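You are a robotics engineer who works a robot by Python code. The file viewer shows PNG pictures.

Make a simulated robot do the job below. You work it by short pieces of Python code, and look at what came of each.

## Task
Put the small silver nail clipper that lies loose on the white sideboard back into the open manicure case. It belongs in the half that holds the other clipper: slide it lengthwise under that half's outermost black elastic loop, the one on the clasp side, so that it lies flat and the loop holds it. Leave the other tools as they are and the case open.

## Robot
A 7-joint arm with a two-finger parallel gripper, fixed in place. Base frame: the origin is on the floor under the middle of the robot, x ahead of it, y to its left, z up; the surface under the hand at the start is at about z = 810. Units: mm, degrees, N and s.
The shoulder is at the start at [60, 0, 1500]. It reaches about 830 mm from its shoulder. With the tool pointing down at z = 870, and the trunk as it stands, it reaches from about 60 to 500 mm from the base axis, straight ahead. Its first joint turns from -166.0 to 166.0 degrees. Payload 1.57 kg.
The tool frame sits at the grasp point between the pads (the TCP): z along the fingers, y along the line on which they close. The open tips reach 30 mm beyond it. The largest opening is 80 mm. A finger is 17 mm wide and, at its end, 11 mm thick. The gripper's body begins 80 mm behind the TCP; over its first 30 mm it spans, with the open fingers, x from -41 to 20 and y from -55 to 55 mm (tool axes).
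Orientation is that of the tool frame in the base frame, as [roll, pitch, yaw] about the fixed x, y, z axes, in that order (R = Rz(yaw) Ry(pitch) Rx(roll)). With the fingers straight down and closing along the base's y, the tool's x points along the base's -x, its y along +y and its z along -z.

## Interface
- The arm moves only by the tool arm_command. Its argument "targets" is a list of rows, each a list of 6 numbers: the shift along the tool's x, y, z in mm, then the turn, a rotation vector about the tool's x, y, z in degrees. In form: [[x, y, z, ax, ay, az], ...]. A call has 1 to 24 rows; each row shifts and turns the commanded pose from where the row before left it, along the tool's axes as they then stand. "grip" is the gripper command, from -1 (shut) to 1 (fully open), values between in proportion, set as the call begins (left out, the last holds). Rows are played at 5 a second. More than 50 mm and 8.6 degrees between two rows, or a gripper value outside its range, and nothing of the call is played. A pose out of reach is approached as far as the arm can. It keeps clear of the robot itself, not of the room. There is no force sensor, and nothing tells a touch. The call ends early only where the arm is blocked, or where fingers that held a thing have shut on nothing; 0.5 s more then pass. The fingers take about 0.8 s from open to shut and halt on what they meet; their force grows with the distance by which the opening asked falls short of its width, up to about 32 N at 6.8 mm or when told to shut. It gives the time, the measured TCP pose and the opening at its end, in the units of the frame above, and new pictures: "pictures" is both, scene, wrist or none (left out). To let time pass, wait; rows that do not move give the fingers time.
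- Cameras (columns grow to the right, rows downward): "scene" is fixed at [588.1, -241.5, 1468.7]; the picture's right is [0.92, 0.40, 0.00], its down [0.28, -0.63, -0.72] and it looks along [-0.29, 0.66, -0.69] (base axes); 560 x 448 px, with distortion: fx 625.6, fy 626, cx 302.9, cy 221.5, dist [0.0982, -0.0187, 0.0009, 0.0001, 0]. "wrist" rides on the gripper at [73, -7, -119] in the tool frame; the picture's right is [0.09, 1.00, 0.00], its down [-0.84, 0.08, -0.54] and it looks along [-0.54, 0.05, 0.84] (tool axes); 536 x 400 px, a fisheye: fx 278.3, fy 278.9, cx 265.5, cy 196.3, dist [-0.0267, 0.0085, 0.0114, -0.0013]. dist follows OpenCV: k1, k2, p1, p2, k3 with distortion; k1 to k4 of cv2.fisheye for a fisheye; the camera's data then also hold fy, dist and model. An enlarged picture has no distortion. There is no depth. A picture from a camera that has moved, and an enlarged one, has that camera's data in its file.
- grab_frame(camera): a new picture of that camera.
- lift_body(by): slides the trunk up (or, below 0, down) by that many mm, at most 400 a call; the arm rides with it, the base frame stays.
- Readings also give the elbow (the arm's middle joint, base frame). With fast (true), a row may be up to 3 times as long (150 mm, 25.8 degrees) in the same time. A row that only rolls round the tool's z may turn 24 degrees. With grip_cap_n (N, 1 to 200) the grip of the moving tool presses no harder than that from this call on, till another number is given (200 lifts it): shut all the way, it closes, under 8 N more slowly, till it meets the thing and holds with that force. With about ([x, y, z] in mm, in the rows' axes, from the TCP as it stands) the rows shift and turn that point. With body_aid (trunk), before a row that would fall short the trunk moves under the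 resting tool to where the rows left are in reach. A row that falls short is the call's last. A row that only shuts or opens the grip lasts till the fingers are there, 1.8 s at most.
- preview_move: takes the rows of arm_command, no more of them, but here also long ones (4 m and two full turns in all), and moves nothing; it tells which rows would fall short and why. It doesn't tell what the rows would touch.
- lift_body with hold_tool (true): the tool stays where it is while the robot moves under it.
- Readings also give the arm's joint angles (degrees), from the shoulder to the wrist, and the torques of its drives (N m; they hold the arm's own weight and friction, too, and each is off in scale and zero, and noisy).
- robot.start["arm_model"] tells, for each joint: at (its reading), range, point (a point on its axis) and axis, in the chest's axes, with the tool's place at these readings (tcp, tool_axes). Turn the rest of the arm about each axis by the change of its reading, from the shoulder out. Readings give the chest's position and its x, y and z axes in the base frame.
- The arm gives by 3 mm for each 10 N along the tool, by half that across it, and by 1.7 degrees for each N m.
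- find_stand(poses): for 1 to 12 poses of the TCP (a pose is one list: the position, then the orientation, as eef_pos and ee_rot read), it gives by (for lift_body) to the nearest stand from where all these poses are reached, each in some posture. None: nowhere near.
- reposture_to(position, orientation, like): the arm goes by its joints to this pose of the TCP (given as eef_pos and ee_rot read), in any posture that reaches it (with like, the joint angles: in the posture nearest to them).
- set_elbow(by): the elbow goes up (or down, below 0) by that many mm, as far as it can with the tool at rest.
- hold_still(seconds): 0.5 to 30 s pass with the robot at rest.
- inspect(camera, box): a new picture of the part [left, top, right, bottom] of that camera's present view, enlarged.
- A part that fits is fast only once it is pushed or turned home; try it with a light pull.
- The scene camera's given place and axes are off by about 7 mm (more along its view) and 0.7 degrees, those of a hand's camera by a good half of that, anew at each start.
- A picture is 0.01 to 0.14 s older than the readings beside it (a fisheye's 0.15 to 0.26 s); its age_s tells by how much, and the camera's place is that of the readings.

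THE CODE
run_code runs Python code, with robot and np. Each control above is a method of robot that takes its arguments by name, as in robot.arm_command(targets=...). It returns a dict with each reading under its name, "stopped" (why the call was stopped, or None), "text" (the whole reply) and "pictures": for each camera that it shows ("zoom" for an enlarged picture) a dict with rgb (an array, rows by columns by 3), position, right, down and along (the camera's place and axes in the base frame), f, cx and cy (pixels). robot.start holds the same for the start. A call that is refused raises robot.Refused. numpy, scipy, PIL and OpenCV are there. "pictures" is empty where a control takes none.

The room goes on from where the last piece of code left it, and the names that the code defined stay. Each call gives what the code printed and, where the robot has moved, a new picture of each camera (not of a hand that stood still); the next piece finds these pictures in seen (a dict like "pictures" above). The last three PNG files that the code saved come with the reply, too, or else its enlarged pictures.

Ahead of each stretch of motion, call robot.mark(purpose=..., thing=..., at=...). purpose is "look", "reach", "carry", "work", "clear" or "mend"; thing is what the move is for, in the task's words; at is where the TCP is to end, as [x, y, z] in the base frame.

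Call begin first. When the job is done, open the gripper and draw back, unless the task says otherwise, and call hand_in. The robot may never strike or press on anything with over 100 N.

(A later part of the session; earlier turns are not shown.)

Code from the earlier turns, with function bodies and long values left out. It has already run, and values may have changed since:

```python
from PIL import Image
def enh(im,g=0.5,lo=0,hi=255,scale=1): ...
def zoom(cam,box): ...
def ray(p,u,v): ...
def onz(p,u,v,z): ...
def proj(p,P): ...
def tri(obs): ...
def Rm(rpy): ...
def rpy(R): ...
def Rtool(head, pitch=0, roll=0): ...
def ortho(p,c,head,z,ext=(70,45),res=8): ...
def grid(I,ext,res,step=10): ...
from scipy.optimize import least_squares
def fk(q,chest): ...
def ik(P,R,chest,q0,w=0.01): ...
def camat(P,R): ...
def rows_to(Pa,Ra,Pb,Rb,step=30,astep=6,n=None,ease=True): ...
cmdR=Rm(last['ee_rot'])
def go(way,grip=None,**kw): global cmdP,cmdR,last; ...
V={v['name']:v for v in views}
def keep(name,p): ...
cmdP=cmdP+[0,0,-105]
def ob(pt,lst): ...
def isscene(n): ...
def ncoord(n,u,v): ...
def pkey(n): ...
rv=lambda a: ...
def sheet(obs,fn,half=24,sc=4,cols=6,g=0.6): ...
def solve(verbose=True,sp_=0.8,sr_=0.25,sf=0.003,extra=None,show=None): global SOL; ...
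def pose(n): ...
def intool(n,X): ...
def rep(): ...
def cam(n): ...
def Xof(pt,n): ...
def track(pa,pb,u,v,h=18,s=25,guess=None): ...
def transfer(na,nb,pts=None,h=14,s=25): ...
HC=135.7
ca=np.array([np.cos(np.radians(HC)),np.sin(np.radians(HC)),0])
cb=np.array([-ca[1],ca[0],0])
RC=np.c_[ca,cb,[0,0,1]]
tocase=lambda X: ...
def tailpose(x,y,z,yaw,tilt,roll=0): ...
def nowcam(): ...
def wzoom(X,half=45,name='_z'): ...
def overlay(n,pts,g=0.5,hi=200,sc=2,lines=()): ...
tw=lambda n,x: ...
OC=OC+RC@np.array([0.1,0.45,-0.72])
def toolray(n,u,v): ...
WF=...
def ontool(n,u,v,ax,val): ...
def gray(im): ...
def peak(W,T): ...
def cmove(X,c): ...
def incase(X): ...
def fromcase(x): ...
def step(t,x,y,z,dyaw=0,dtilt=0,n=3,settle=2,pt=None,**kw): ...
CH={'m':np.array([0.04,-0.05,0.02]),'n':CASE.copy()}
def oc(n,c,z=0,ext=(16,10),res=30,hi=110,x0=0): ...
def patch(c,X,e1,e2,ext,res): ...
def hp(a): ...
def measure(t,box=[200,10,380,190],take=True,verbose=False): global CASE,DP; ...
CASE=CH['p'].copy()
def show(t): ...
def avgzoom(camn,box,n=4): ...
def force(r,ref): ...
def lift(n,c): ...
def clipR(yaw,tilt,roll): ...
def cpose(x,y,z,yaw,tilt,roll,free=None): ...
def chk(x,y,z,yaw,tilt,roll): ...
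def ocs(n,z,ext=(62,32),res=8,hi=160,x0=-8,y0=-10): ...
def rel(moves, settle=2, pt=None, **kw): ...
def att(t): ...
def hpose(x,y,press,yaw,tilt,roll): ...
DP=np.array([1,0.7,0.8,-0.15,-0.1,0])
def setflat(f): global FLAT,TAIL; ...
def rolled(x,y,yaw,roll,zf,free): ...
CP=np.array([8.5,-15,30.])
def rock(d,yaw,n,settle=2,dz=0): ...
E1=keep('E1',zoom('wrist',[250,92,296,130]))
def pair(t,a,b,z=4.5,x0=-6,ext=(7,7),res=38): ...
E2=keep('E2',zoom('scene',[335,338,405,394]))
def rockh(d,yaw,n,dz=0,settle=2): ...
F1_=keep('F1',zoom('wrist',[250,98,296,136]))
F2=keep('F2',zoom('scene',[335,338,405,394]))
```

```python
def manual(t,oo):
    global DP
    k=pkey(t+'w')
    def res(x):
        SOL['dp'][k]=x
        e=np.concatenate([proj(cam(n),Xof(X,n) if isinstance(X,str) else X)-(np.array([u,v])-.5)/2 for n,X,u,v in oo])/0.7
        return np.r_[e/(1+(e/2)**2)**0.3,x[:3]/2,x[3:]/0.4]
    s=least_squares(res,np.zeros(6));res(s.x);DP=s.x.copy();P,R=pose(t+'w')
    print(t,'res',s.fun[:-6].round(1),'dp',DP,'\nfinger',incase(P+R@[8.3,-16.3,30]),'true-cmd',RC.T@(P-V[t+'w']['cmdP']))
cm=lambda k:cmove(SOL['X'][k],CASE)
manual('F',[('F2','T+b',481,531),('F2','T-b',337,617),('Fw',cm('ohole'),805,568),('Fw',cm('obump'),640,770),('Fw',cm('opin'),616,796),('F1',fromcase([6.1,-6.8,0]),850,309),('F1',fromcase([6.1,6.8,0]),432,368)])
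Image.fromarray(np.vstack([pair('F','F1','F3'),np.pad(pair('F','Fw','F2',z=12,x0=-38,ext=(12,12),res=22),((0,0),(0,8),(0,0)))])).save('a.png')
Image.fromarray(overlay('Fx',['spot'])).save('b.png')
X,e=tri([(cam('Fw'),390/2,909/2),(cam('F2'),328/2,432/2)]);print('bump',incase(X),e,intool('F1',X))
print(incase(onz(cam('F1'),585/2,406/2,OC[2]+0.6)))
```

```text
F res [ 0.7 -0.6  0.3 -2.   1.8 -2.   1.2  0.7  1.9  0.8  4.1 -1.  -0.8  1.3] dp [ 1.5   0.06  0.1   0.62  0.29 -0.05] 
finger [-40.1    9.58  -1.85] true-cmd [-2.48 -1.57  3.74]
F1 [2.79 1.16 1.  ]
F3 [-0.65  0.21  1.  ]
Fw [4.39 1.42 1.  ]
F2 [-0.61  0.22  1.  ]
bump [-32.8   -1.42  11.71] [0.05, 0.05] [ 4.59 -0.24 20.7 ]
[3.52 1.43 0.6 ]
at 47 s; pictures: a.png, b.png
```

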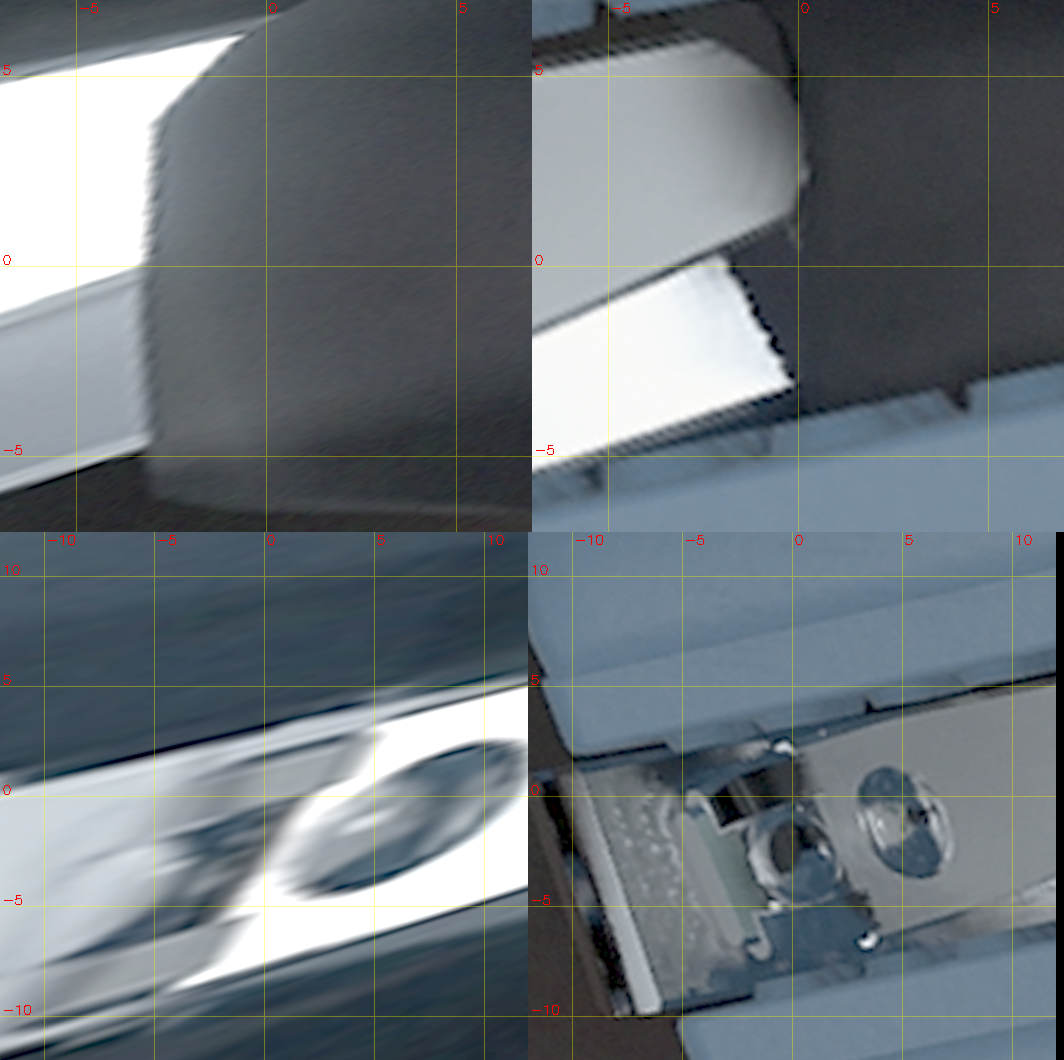

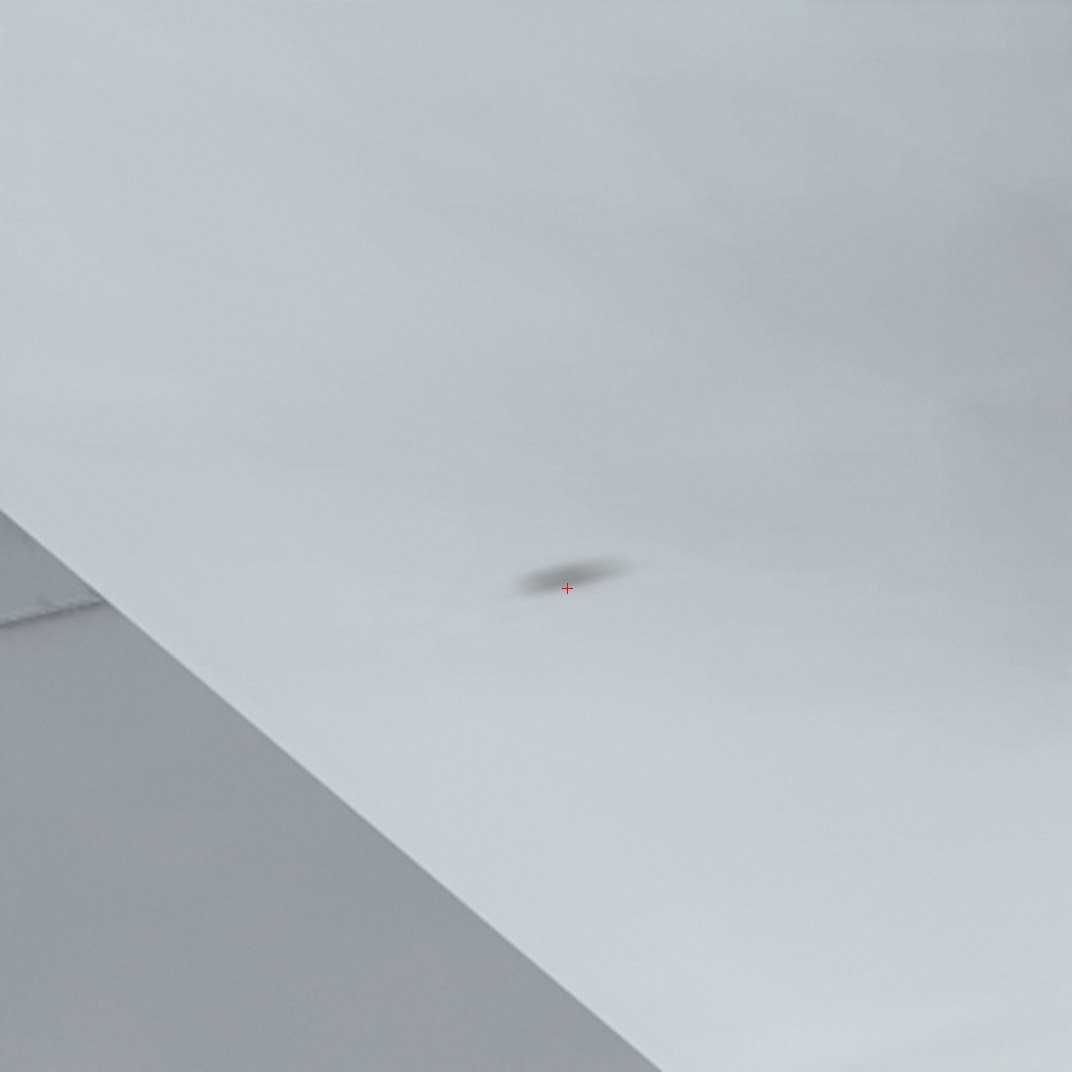

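```python
print('lens height',cam('Fw')['position'][2]-SOL['zt'])
rockh(3.5,-1.5,2)
DPs=DP.copy();measure('H');SOL['dp'][pkey('Hw')]=DPs;DP=DPs
H1=keep('H1',zoom('wrist',[250,102,296,140]));H3=keep('H3',zoom('scene',[340,335,375,363]));H2=keep('H2',zoom('scene',[335,338,405,394]))
Image.fromarray(np.vstack([pair('H','H1','H3'),np.pad(pair('H','Hw','H2',z=12,x0=-38,ext=(12,12),res=22),((0,0),(0,8),(0,0)))])).save('a.png')
enh(H1['rgb'],0.45,0,140,2).save('b.png');Image.fromarray(overlay('H2',['T+b','T-b'])).save('c.png')
```

```text
lens height 48.28185069445624
low points [16.2, 17.6, 36.5]
time: 48.2
eef_pos: [466.0, 172.5, 839.6]
ee_rot: [150.3, 51.1, 112.1]
finger_gap: 10.5
joint angles: [-72.1, 7.6, 27.0, 91.0, -58.6, -83.1, 97.8]
joint torques: [0.13, 5.05, -0.28, 2.49, 0.84, 0.09, 0.02]
elbow: [91.7, 59.6, 950.9]
joints allow a turn about the tool's z of: [70.0, -270.0]
trunk travel left (down, up): [-620.0, 370.0]
chest position: [-0.3, -0.5, 1244.9]
chest axes: [[1.0, 0.0, 0.0006], [0.0, 1.0, 0.0003], [-0.0006, -0.0003, 1.0]]
stopped None err [ 2.67 -2.35  3.65] [0.03 0.05 0.21]
n [5, 1, 0, 4] rms 0.64 dp [0.92 0.75 0.17 0.62 0.29 0.34] case [ 28.75  -0.55 -10.51]
tail [-10.14  -9.39 -22.78] yaw,tilt,roll [-12.71  41.42 -29.64] outer finger front [-40.65   9.37  -1.87] true-cmd [-3.69 -1.36  3.82]
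H1 [3.52 1.26 1.  ]
H3 [-0.65  0.22  1.  ]
Hw [5.82 1.63 1.  ]
H2 [-0.61  0.22  1.  ]
at 48 s; pictures: scene, wrist, a.png, b.png, c.png
```

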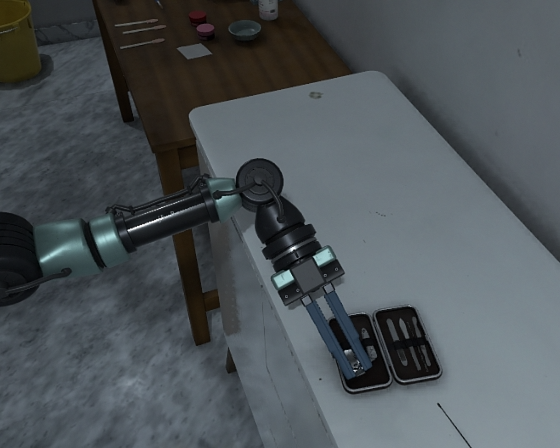

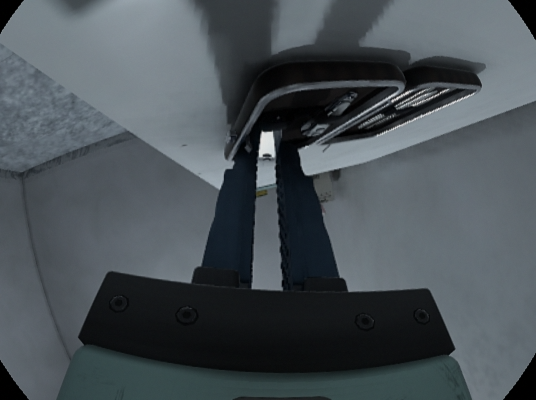

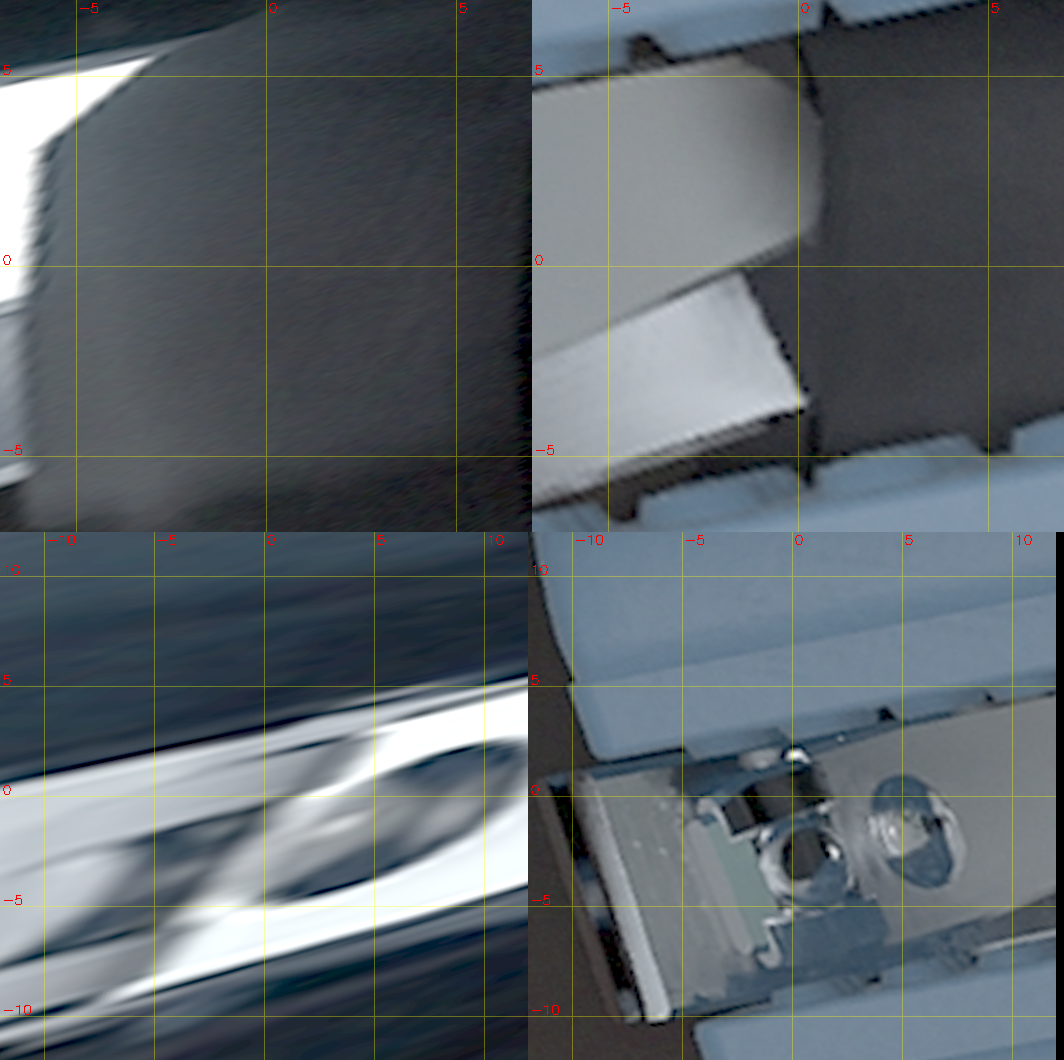

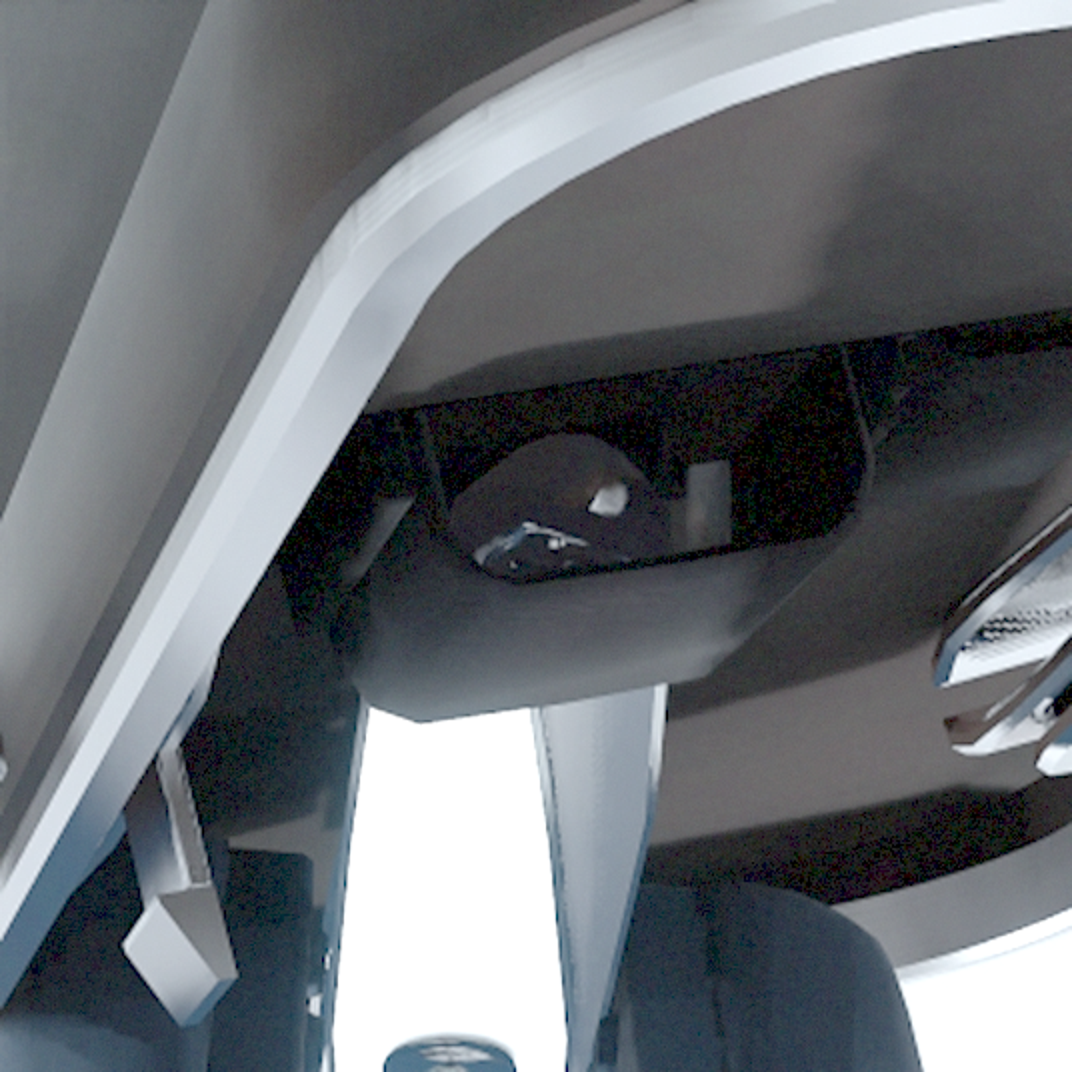

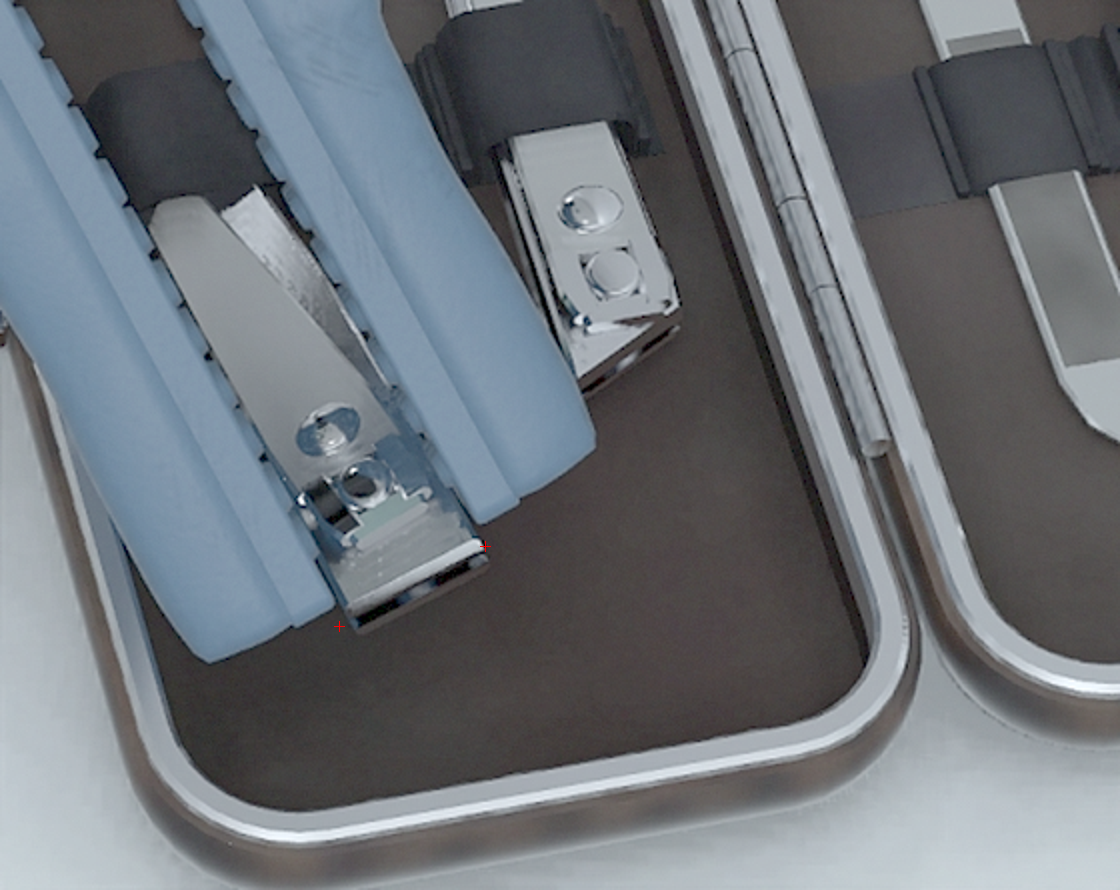

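```python
SC2=[OC+RC@np.array(x,float) for x in[(-59,12,6),(-59,-37,6),(-59,-49,6),(-19.8,-27.5,7),(-40,-63,1),(-7,-63,1),(-40,-43,6),(7,-63,1),(20,-27.5,2),(-14,20,4.5),(42,12,6),(42,-37,6)]]
def casefit(n,c0=None,verbose=False):
    c=CASE.copy() if c0 is None else c0.copy()
    for it in range(2):
        co=[]
        for X in SC2:
            Rz=rv([0,0,c[2]]);Xn=cmove(X,c);uv=proj(cam(n),Xn)
            if uv[0]<20 or uv[1]<20 or uv[0]>540 or uv[1]>425:continue
            du,dv,s=peak(patch(cam(n),Xn,Rz@ca,Rz@cb,6 if it else 12,6),patch(cam('z2'),X,ca,cb,4,6))
            if s>0.8:co.append((X,proj(cam(n),Xn+Rz@(ca*du+cb*dv)/6)))
        r=least_squares(lambda c:np.concatenate([proj(cam(n),cmove(X,c))-uv for X,uv in co]),c,loss='soft_l1',f_scale=0.5);c=r.x
    print(n,len(co),c,round(float(np.abs(r.fun).mean()),2));return c
ims=[]
for t in 'DEFH':
    CH[t]=casefit(t+'s');ims.append(oc(t+'3',CH[t],z=4.5,ext=(7,7),res=38,hi=150,x0=-6))
CASE=CH['H'].copy()
Image.fromarray(np.vstack([np.hstack(ims[:2]),np.hstack(ims[2:])])).save('a.png')
enh(V['Hw']['p']['rgb'],0.5,0,200,2).save('b.png');enh(V['Hx']['p']['rgb'],0.8,0,200,2).save('c.png')
```

```text
Ds 8 [ 27.99  -1.5  -11.08] 0.57
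Es 7 [ 28.2   -1.03 -10.92] 0.86
Fs 8 [ 28.71  -0.67 -10.67] 0.29
Hs 8 [ 28.88  -0.62 -10.64] 0.31
at 48 s; pictures: a.png, b.png, c.png
```

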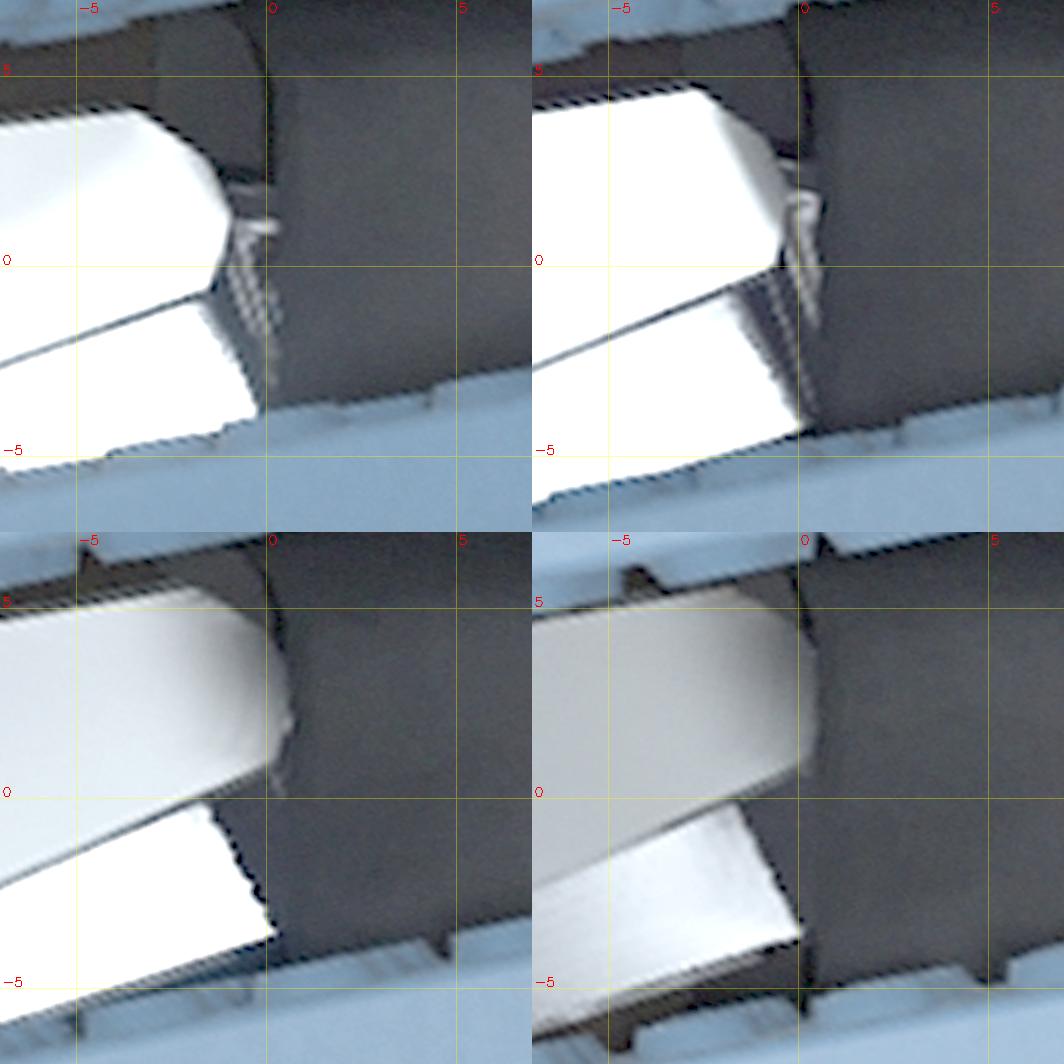

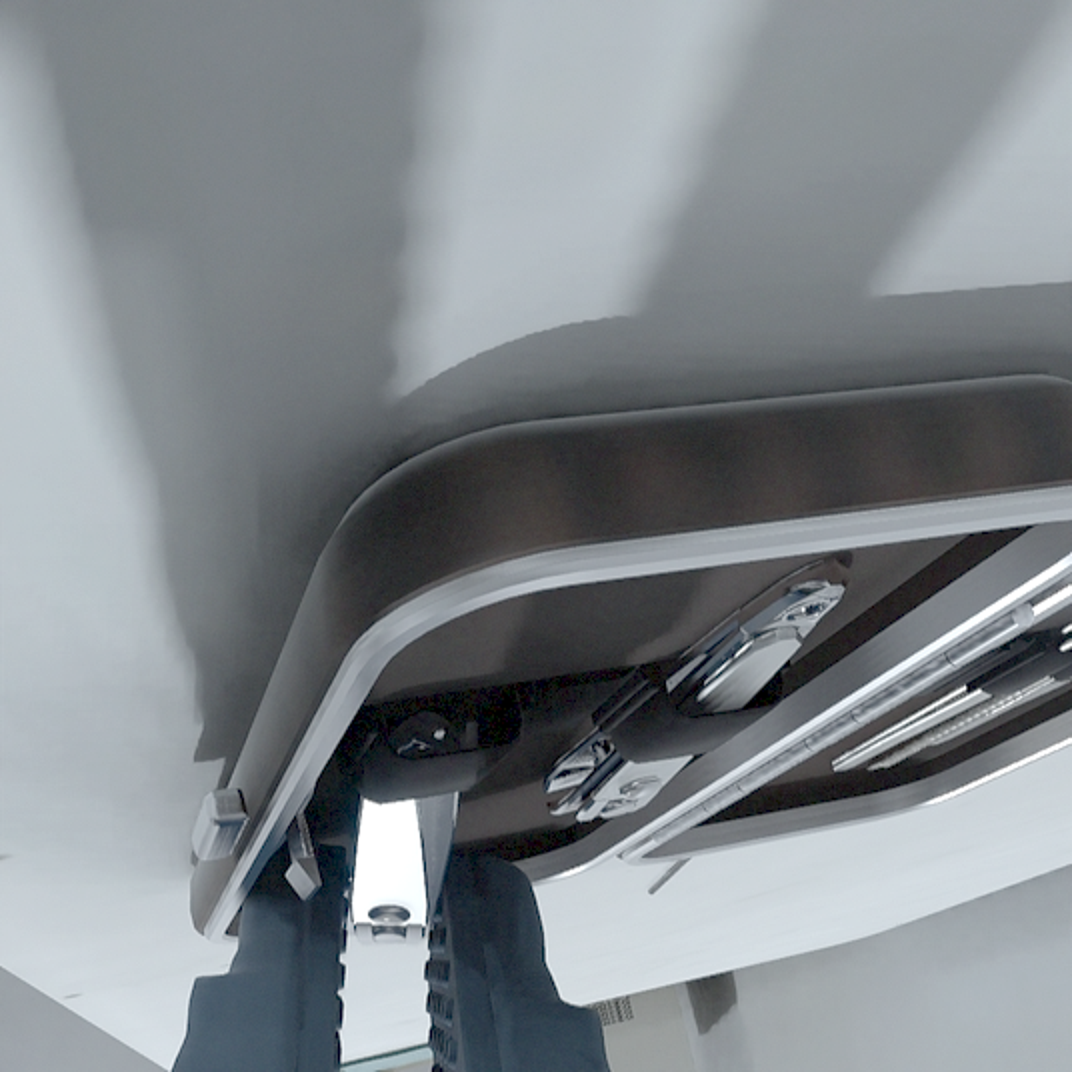

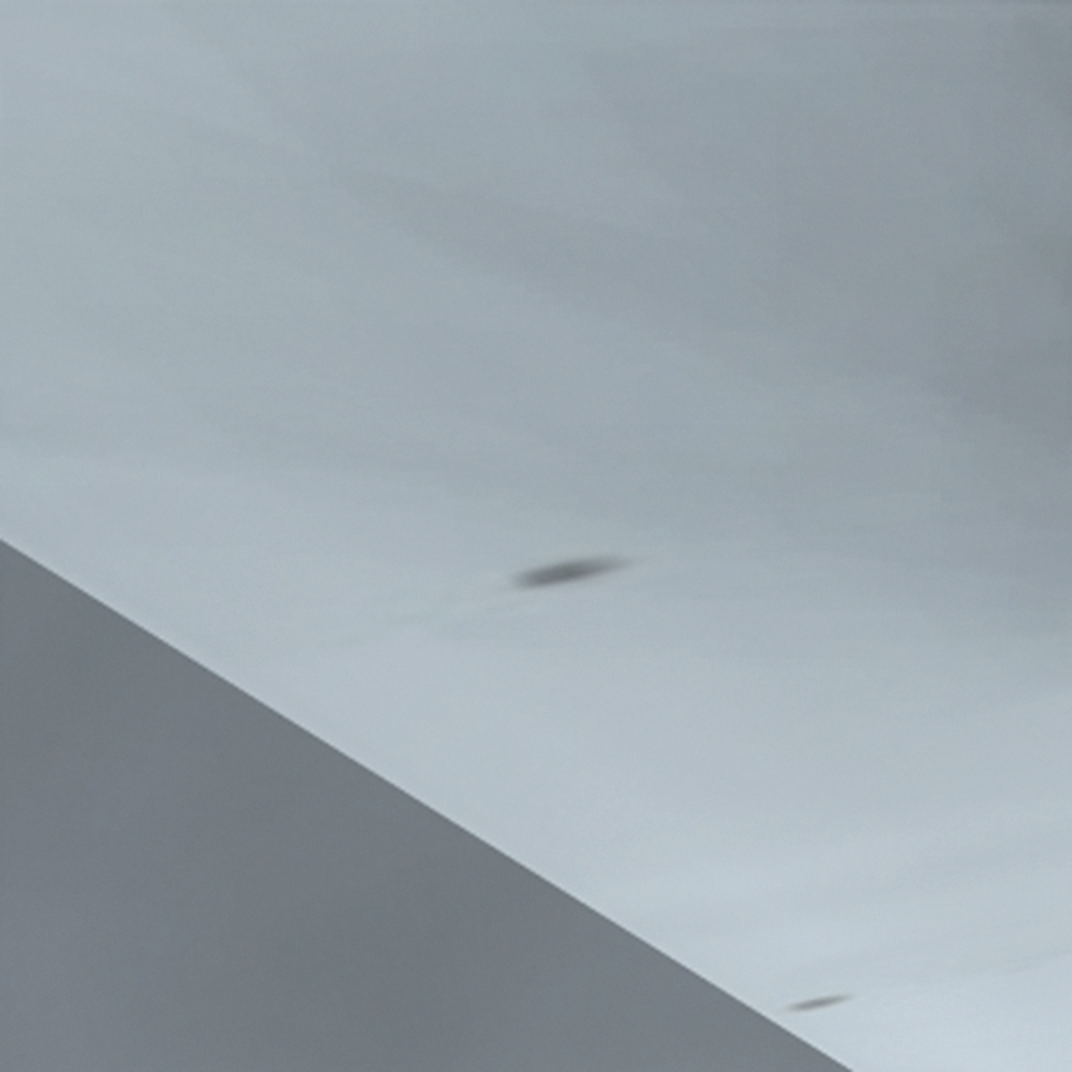

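```python
manual('H',[('H2','T+b',479,525),('H2','T-b',334,608),('Hw',cm('ohole'),811,607),('Hw',cm('obump'),637,792),('Hx',SOL['X']['spot'],567,573),('H1',fromcase([6.1,-6.6,0]),841,345),('H1',fromcase([6.1,6.6,0]),420,409)])
X,e=tri([(cam('Hw'),389/2,915/2),(cam('H2'),328/2,429/2)]);BUMP=intool('H1',X);print('bump',incase(X),e,BUMP)
tipw=onz(cam('H1'),565/2,433/2,OC[2]+0.7);print(incase(tipw),intool('H1',tipw))
def planeang(R):
    y=R[:,1];a=np.cross([0,0,1],y);a/=np.linalg.norm(a)
    return (np.degrees(np.arctan2(a[1],a[0]))-HC-CASE[2]),np.degrees(np.arcsin(y[2])),np.degrees(np.arccos(R[:,0]@a))
def Rplane(yaw,roll,pitch): return Rtool(HC+CASE[2]+yaw,0,-roll)@rv([0,-pitch,0])
ang=np.array(planeang(cmdR));print(ang,np.abs(Rplane(*ang)-cmdR).max())
def about(pt,tgt,n,shift=(0,0,0),P0=None,R0=None):
    P0=cmdP if P0 is None else P0;R0=cmdR if R0 is None else R0
    a0=np.array(planeang(R0));way=[];A=rv([0,0,CASE[2]])@RC
    for i in range(1,n+1):
        R=Rplane(*(a0+(np.array(tgt)-a0)*i/n));way.append((P0+R0@pt-R@pt+A@np.array(shift)*i/n,R,dict(n=1)))
    return way
way=about(CP,(ang[0]-2.5,7,ang[2]-0.5),6,shift=(0,0,0.8))
Pt,Rt=pose('Hw');P,R=about(CP,(ang[0]-2.5,7,ang[2]-0.5),6,P0=Pt,R0=Rt)[-1][:2]
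print([incase(P+R@np.array(v)) for v in([8.3,-16.3,30],[8.3,16.3,30],[8.3,16.3,22],BUMP,[80,-22,-110],[95,-22,-134])])
```

```text
H res [ 0.8  0.3  0.3 -0.8 -0.7  0.6  2.4 -2.   0.4  0.1  3.3 -0.3 -0.6  0.2] dp [0.49 1.37 0.01 0.1  0.22 0.34] 
finger [-40.29   9.48  -1.86] true-cmd [-2.95 -1.51  3.66]
bump [-32.42  -1.68  11.82] [0.06, 0.06] [ 4.03 -0.2  20.2 ]
[4.31 1.86 0.7 ] [34.8  -0.13 -3.02]
[11.12 17.98 55.07] 6.661338147750939e-16
[array([-40.24,   9.52,  -1.61]), array([-35.39, -22.47,   2.36]), array([-29.03, -20.93,   6.97]), array([-32.56,  -4.35,   9.44]), array([112.38,  41.19,  20.26]), array([140.28,  45.63,  21.94])]
at 48 s; pictures: none, as the robot has not moved
```

```python
go(way+[way[-1][:2]+(dict(n=2),)])
def snap(t):
    global CASE
    keep(t+'w',zoom('wrist',[200,10,380,190]));keep(t+'s',zoom('scene',[325,325,415,415]));SOL['dp'][pkey(t+'w')]=DP.copy()
    CASE=CH[t]=casefit(t+'s');wzoom(SOL['X']['spot'],30,t+'x');wzoom(fromcase([-2,0,2]),23,t+'1');keep(t+'3',zoom('scene',[340,335,375,363]));keep(t+'2',zoom('scene',[335,338,405,394]))
snap('I')
Image.fromarray(np.hstack([oc(t+'3',CH[t],z=4.0,ext=(7,7),res=38,hi=150,x0=-6) for t in 'HI'])).save('a.png')
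enh(V['I1']['p']['rgb'],0.45,0,140,2).save('b.png');Image.fromarray(overlay('I2',['T+b','T-b'])).save('c.png')
```

```text
time: 50.0
eef_pos: [469.7, 176.5, 837.4]
ee_rot: [167.8, 54.1, 124.1]
finger_gap: 10.5
joint angles: [-69.5, 15.3, 27.4, 82.7, -61.6, -88.0, 89.6]
joint torques: [0.91, 5.45, 0.08, 2.29, 0.72, -0.27, -0.07]
elbow: [108.1, 93.0, 964.5]
joints allow a turn about the tool's z of: [80.0, -260.0]
trunk travel left (down, up): [-620.0, 370.0]
chest position: [-0.2, -0.3, 1244.9]
chest axes: [[1.0, 0.0, 0.0006], [0.0, 1.0, 0.0002], [-0.0006, -0.0002, 1.0]]
stopped None err [ 1.71 -2.12  2.29] [-0.35 -0.11 -0.1 ]
Is 6 [ 28.89  -0.9  -11.01] 0.81
at 50 s; pictures: scene, wrist, a.png, b.png, c.png
```

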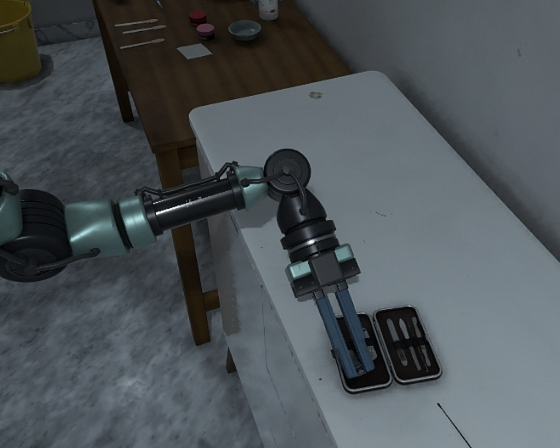

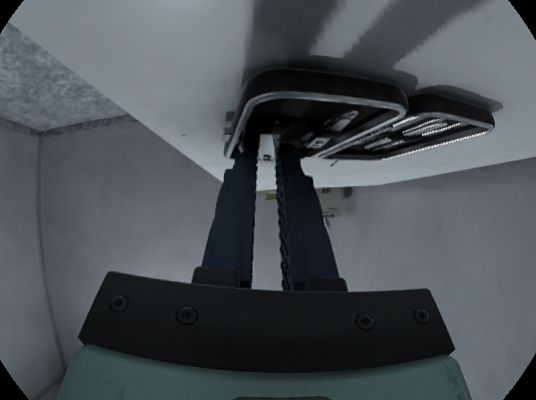

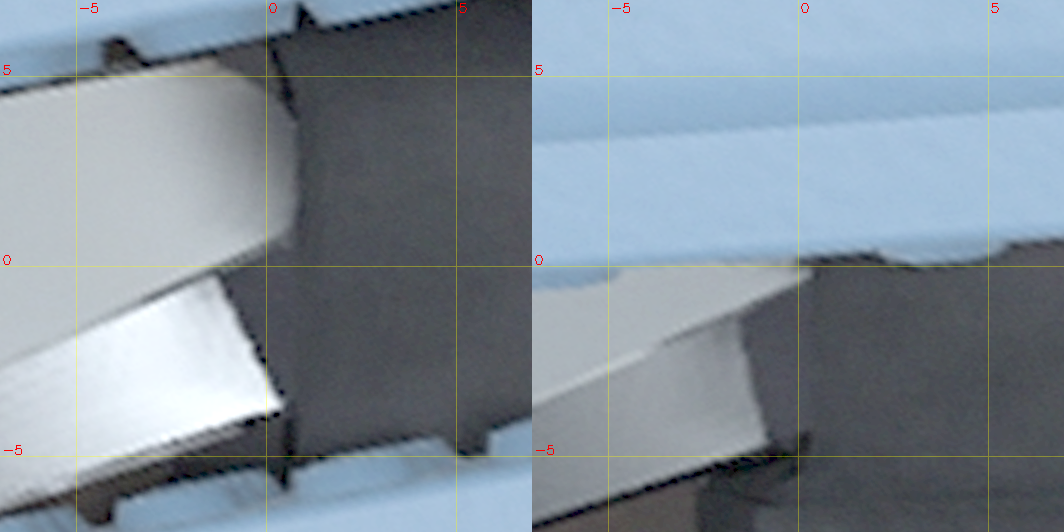

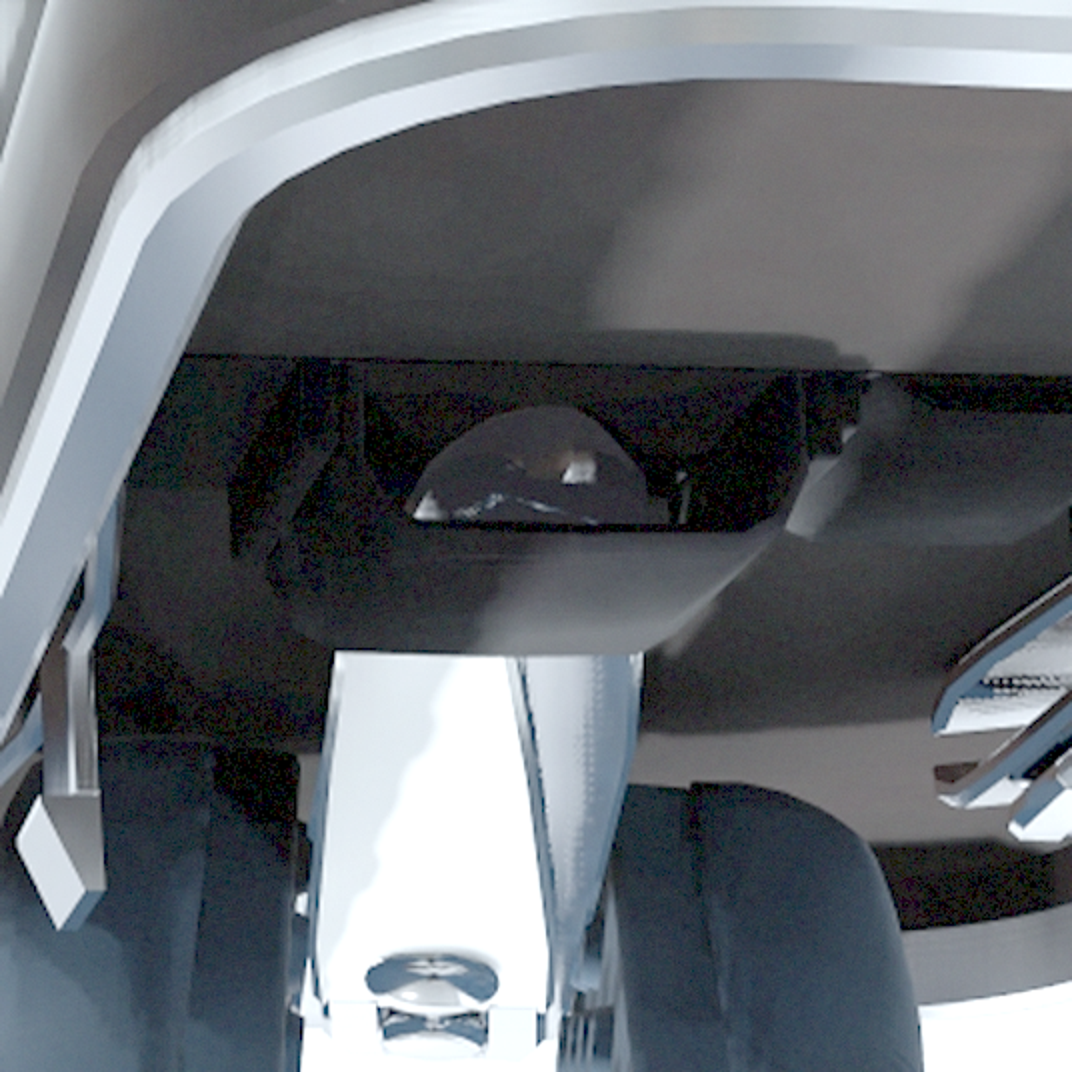

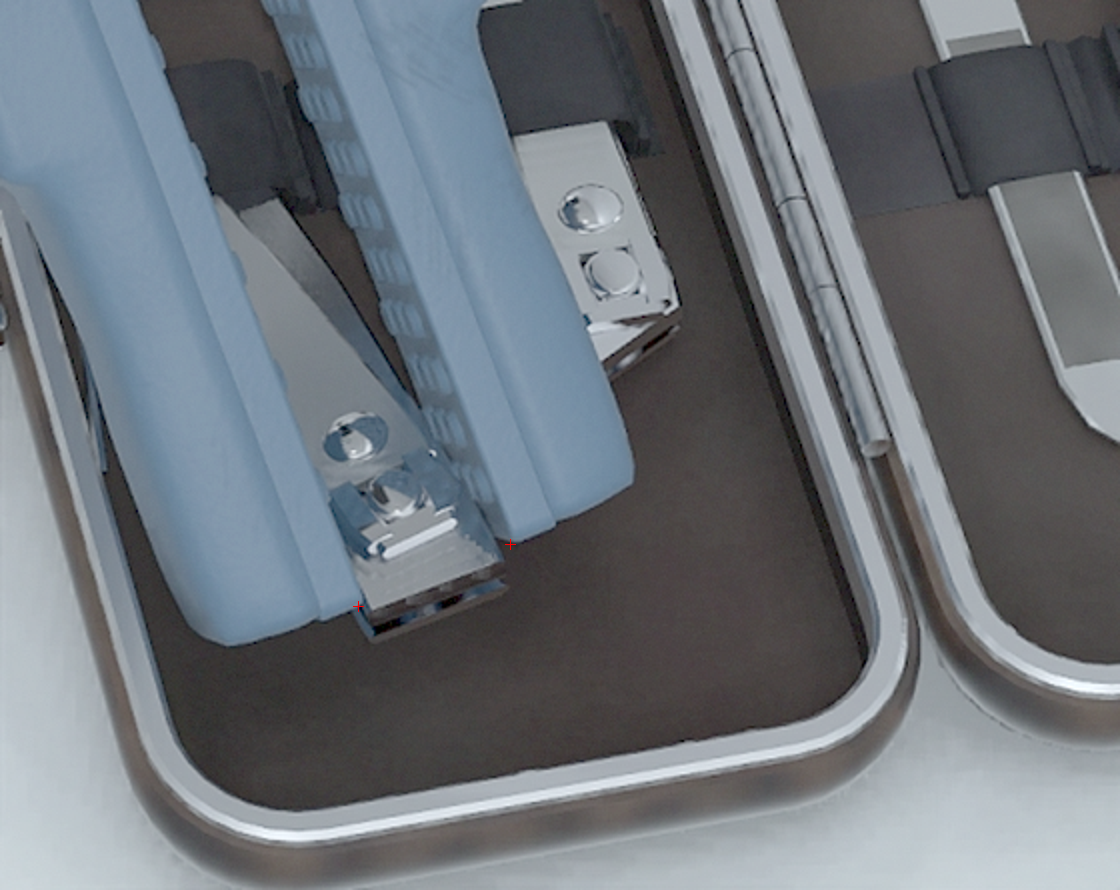

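```python
CASE=CH['I']=casefit('I2');casefit('H2')
Image.fromarray(overlay('Iw',[cm(k) for k in('ohole','obump','opin')])).save('a.png');Image.fromarray(overlay('Ix',['spot'])).save('b.png')
```

```text
I2 5 [ 28.87  -0.67 -10.75] 0.5
H2 5 [ 28.79  -0.62 -10.64] 0.36
at 50 s; pictures: a.png, b.png
```

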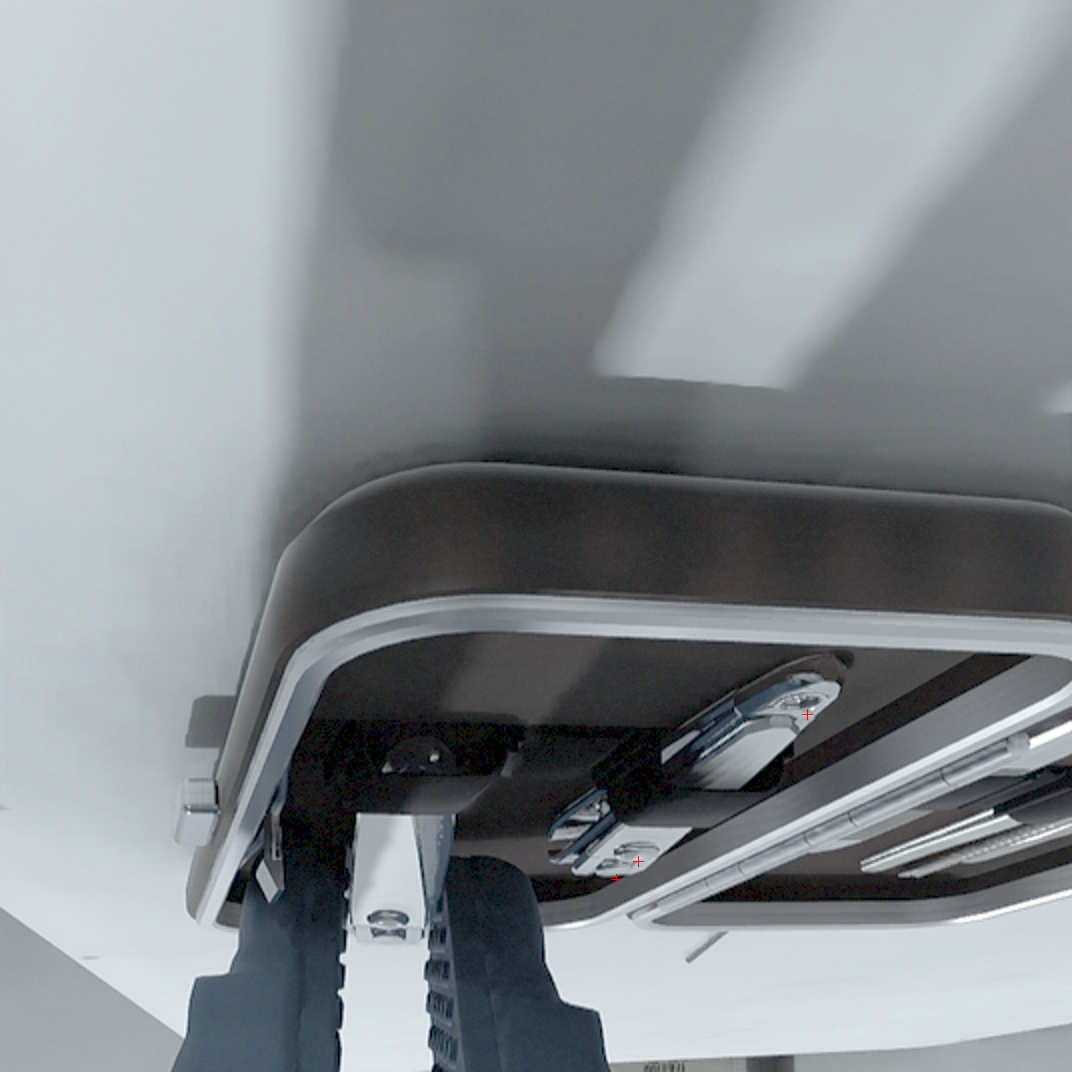

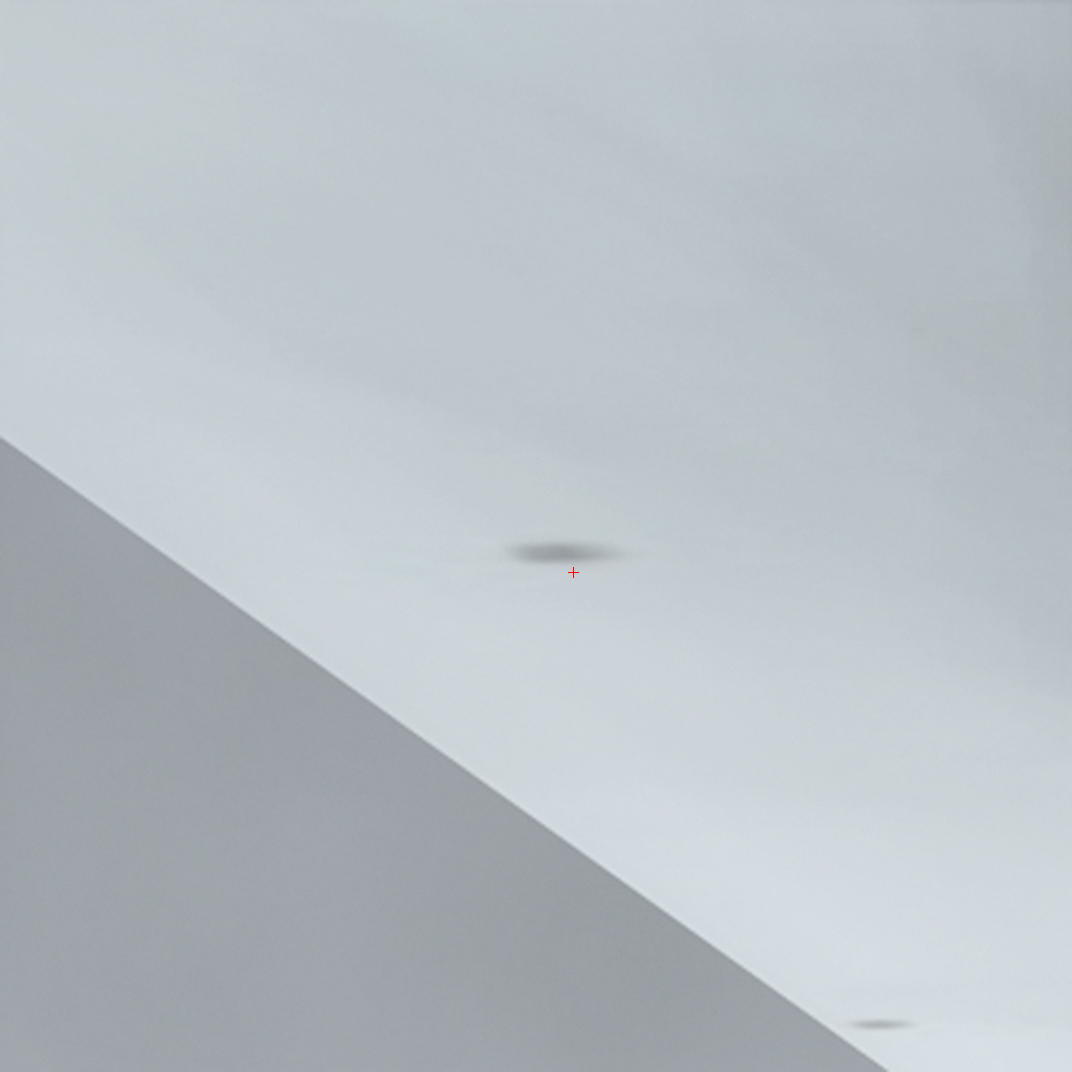

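```python
CASE=CH['I']=np.array([28.85,-0.63,-10.66])
manual('I',[('I2','T+b',510,542),('I2','T-b',360,606),('Iw',cm('ohole'),803,700),('Iw',cm('obump'),635,851),('Iw',cm('opin'),615,869),('Ix',SOL['X']['spot'],562,552)])
X,e=tri([(cam('Iw'),388/2,919/2),(cam('I2'),356/2,436/2)]);BUMP=intool('I1',X);print('bump',incase(X),e,BUMP)
tipw=onz(cam('I1'),548/2,406/2,OC[2]+0.55);print(incase(tipw),intool('I1',tipw))
Pt,Rt=pose('Iw');ang=np.array(planeang(cmdR));print(ang,planeang(Rt))
LE=intool('I1',fromcase([-4.5,0,3]))
tgt=(5.8,0,ang[2])
P,R=about(LE,tgt,1,P0=Pt,R0=Rt)[-1][:2];f=incase(P+R@[8.3,-15,30]);f0=incase(Pt+Rt@[8.3,-15,30]);print(f0,f)
dz=f0[2]+0.7-f[2];print(dz,[incase(P+R@np.array(v)+[0,0,dz]) for v in([8.3,-16.3,30],[8.3,16.3,30],BUMP,[80,-22,-110],[95,-22,-134])])
```

```text
I res [ 2.2  0.4  1.4 -1.3 -0.3  0.   1.2 -0.2  0.2 -0.   0.7  0.2] dp [ 0.97  1.15  0.85  0.13 -0.15 -0.08] 
finger [-40.17   9.75  -1.23] true-cmd [-2.59 -1.18  3.14]
bump [-32.48  -3.9   10.36] [0.06, 0.06] [ 3.6  -0.28 19.97]
[4.46 0.42 0.55] [33.16 -0.07 -4.65]
[ 8.65  7.   54.57] (np.float64(8.914697829788057), np.float64(7.3168763134524335), np.float64(54.731231881321584))
[-39.97   8.47  -1.07] [-39.49  10.79   0.64]
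-1.0048617692088326 [array([-39.62,  12.08,  -0.37]), array([-36.32, -20.35,  -0.37]), array([-32.58,  -3.31,   9.27]), array([114.65,  33.48,  22.37]), array([142.76,  36.34,  24.06])]
at 50 s; pictures: none, as the robot has not moved
```

```python
A=rv([0,0,CASE[2]])@RC
Pg_=P+[0,0,dz+0.1]+A@np.array([1.5,0,0])-RC@np.array([-2.6,-1.2,-0.2])
go([(cmdP+[0,0,3.3]+A@np.array([0.5,0,0]),cmdR,dict(n=2)),(Pg_,R,dict(n=4)),(Pg_,R,dict(n=2))])
snap('J');CASE=CH['J']=casefit('J2')
Image.fromarray(overlay('Jw',[cm(k) for k in('ohole','obump','opin')])).save('a.png')
enh(V['J1']['p']['rgb'],0.45,0,140,2).save('b.png');Image.fromarray(overlay('J2',['T+b','T-b'])).save('c.png')
```

```text
time: 51.7
eef_pos: [470.5, 179.6, 837.1]
ee_rot: [-179.8, 54.5, 131.3]
finger_gap: 10.5
joint angles: [-67.3, 21.2, 27.5, 75.3, -64.2, -92.1, 86.1]
joint torques: [0.08, 8.17, -0.67, 4.18, 0.1, 0.14, 0.01]
elbow: [125.4, 117.7, 976.7]
joints allow a turn about the tool's z of: [80.0, -260.0]
trunk travel left (down, up): [-620.0, 370.0]
chest position: [0.1, -0.3, 1244.9]
chest axes: [[1.0, 0.0, 0.0002], [0.0, 1.0, 0.0001], [-0.0002, -0.0001, 1.0]]
stopped None err [ 1.89 -1.58 -0.49] [-0.17  0.07 -0.27]
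Js 6 [ 30.27  -0.43 -11.66] 0.87
J2 5 [ 30.19  -0.23 -11.45] 0.59
at 52 s; pictures: scene, wrist, a.png, b.png, c.png
```

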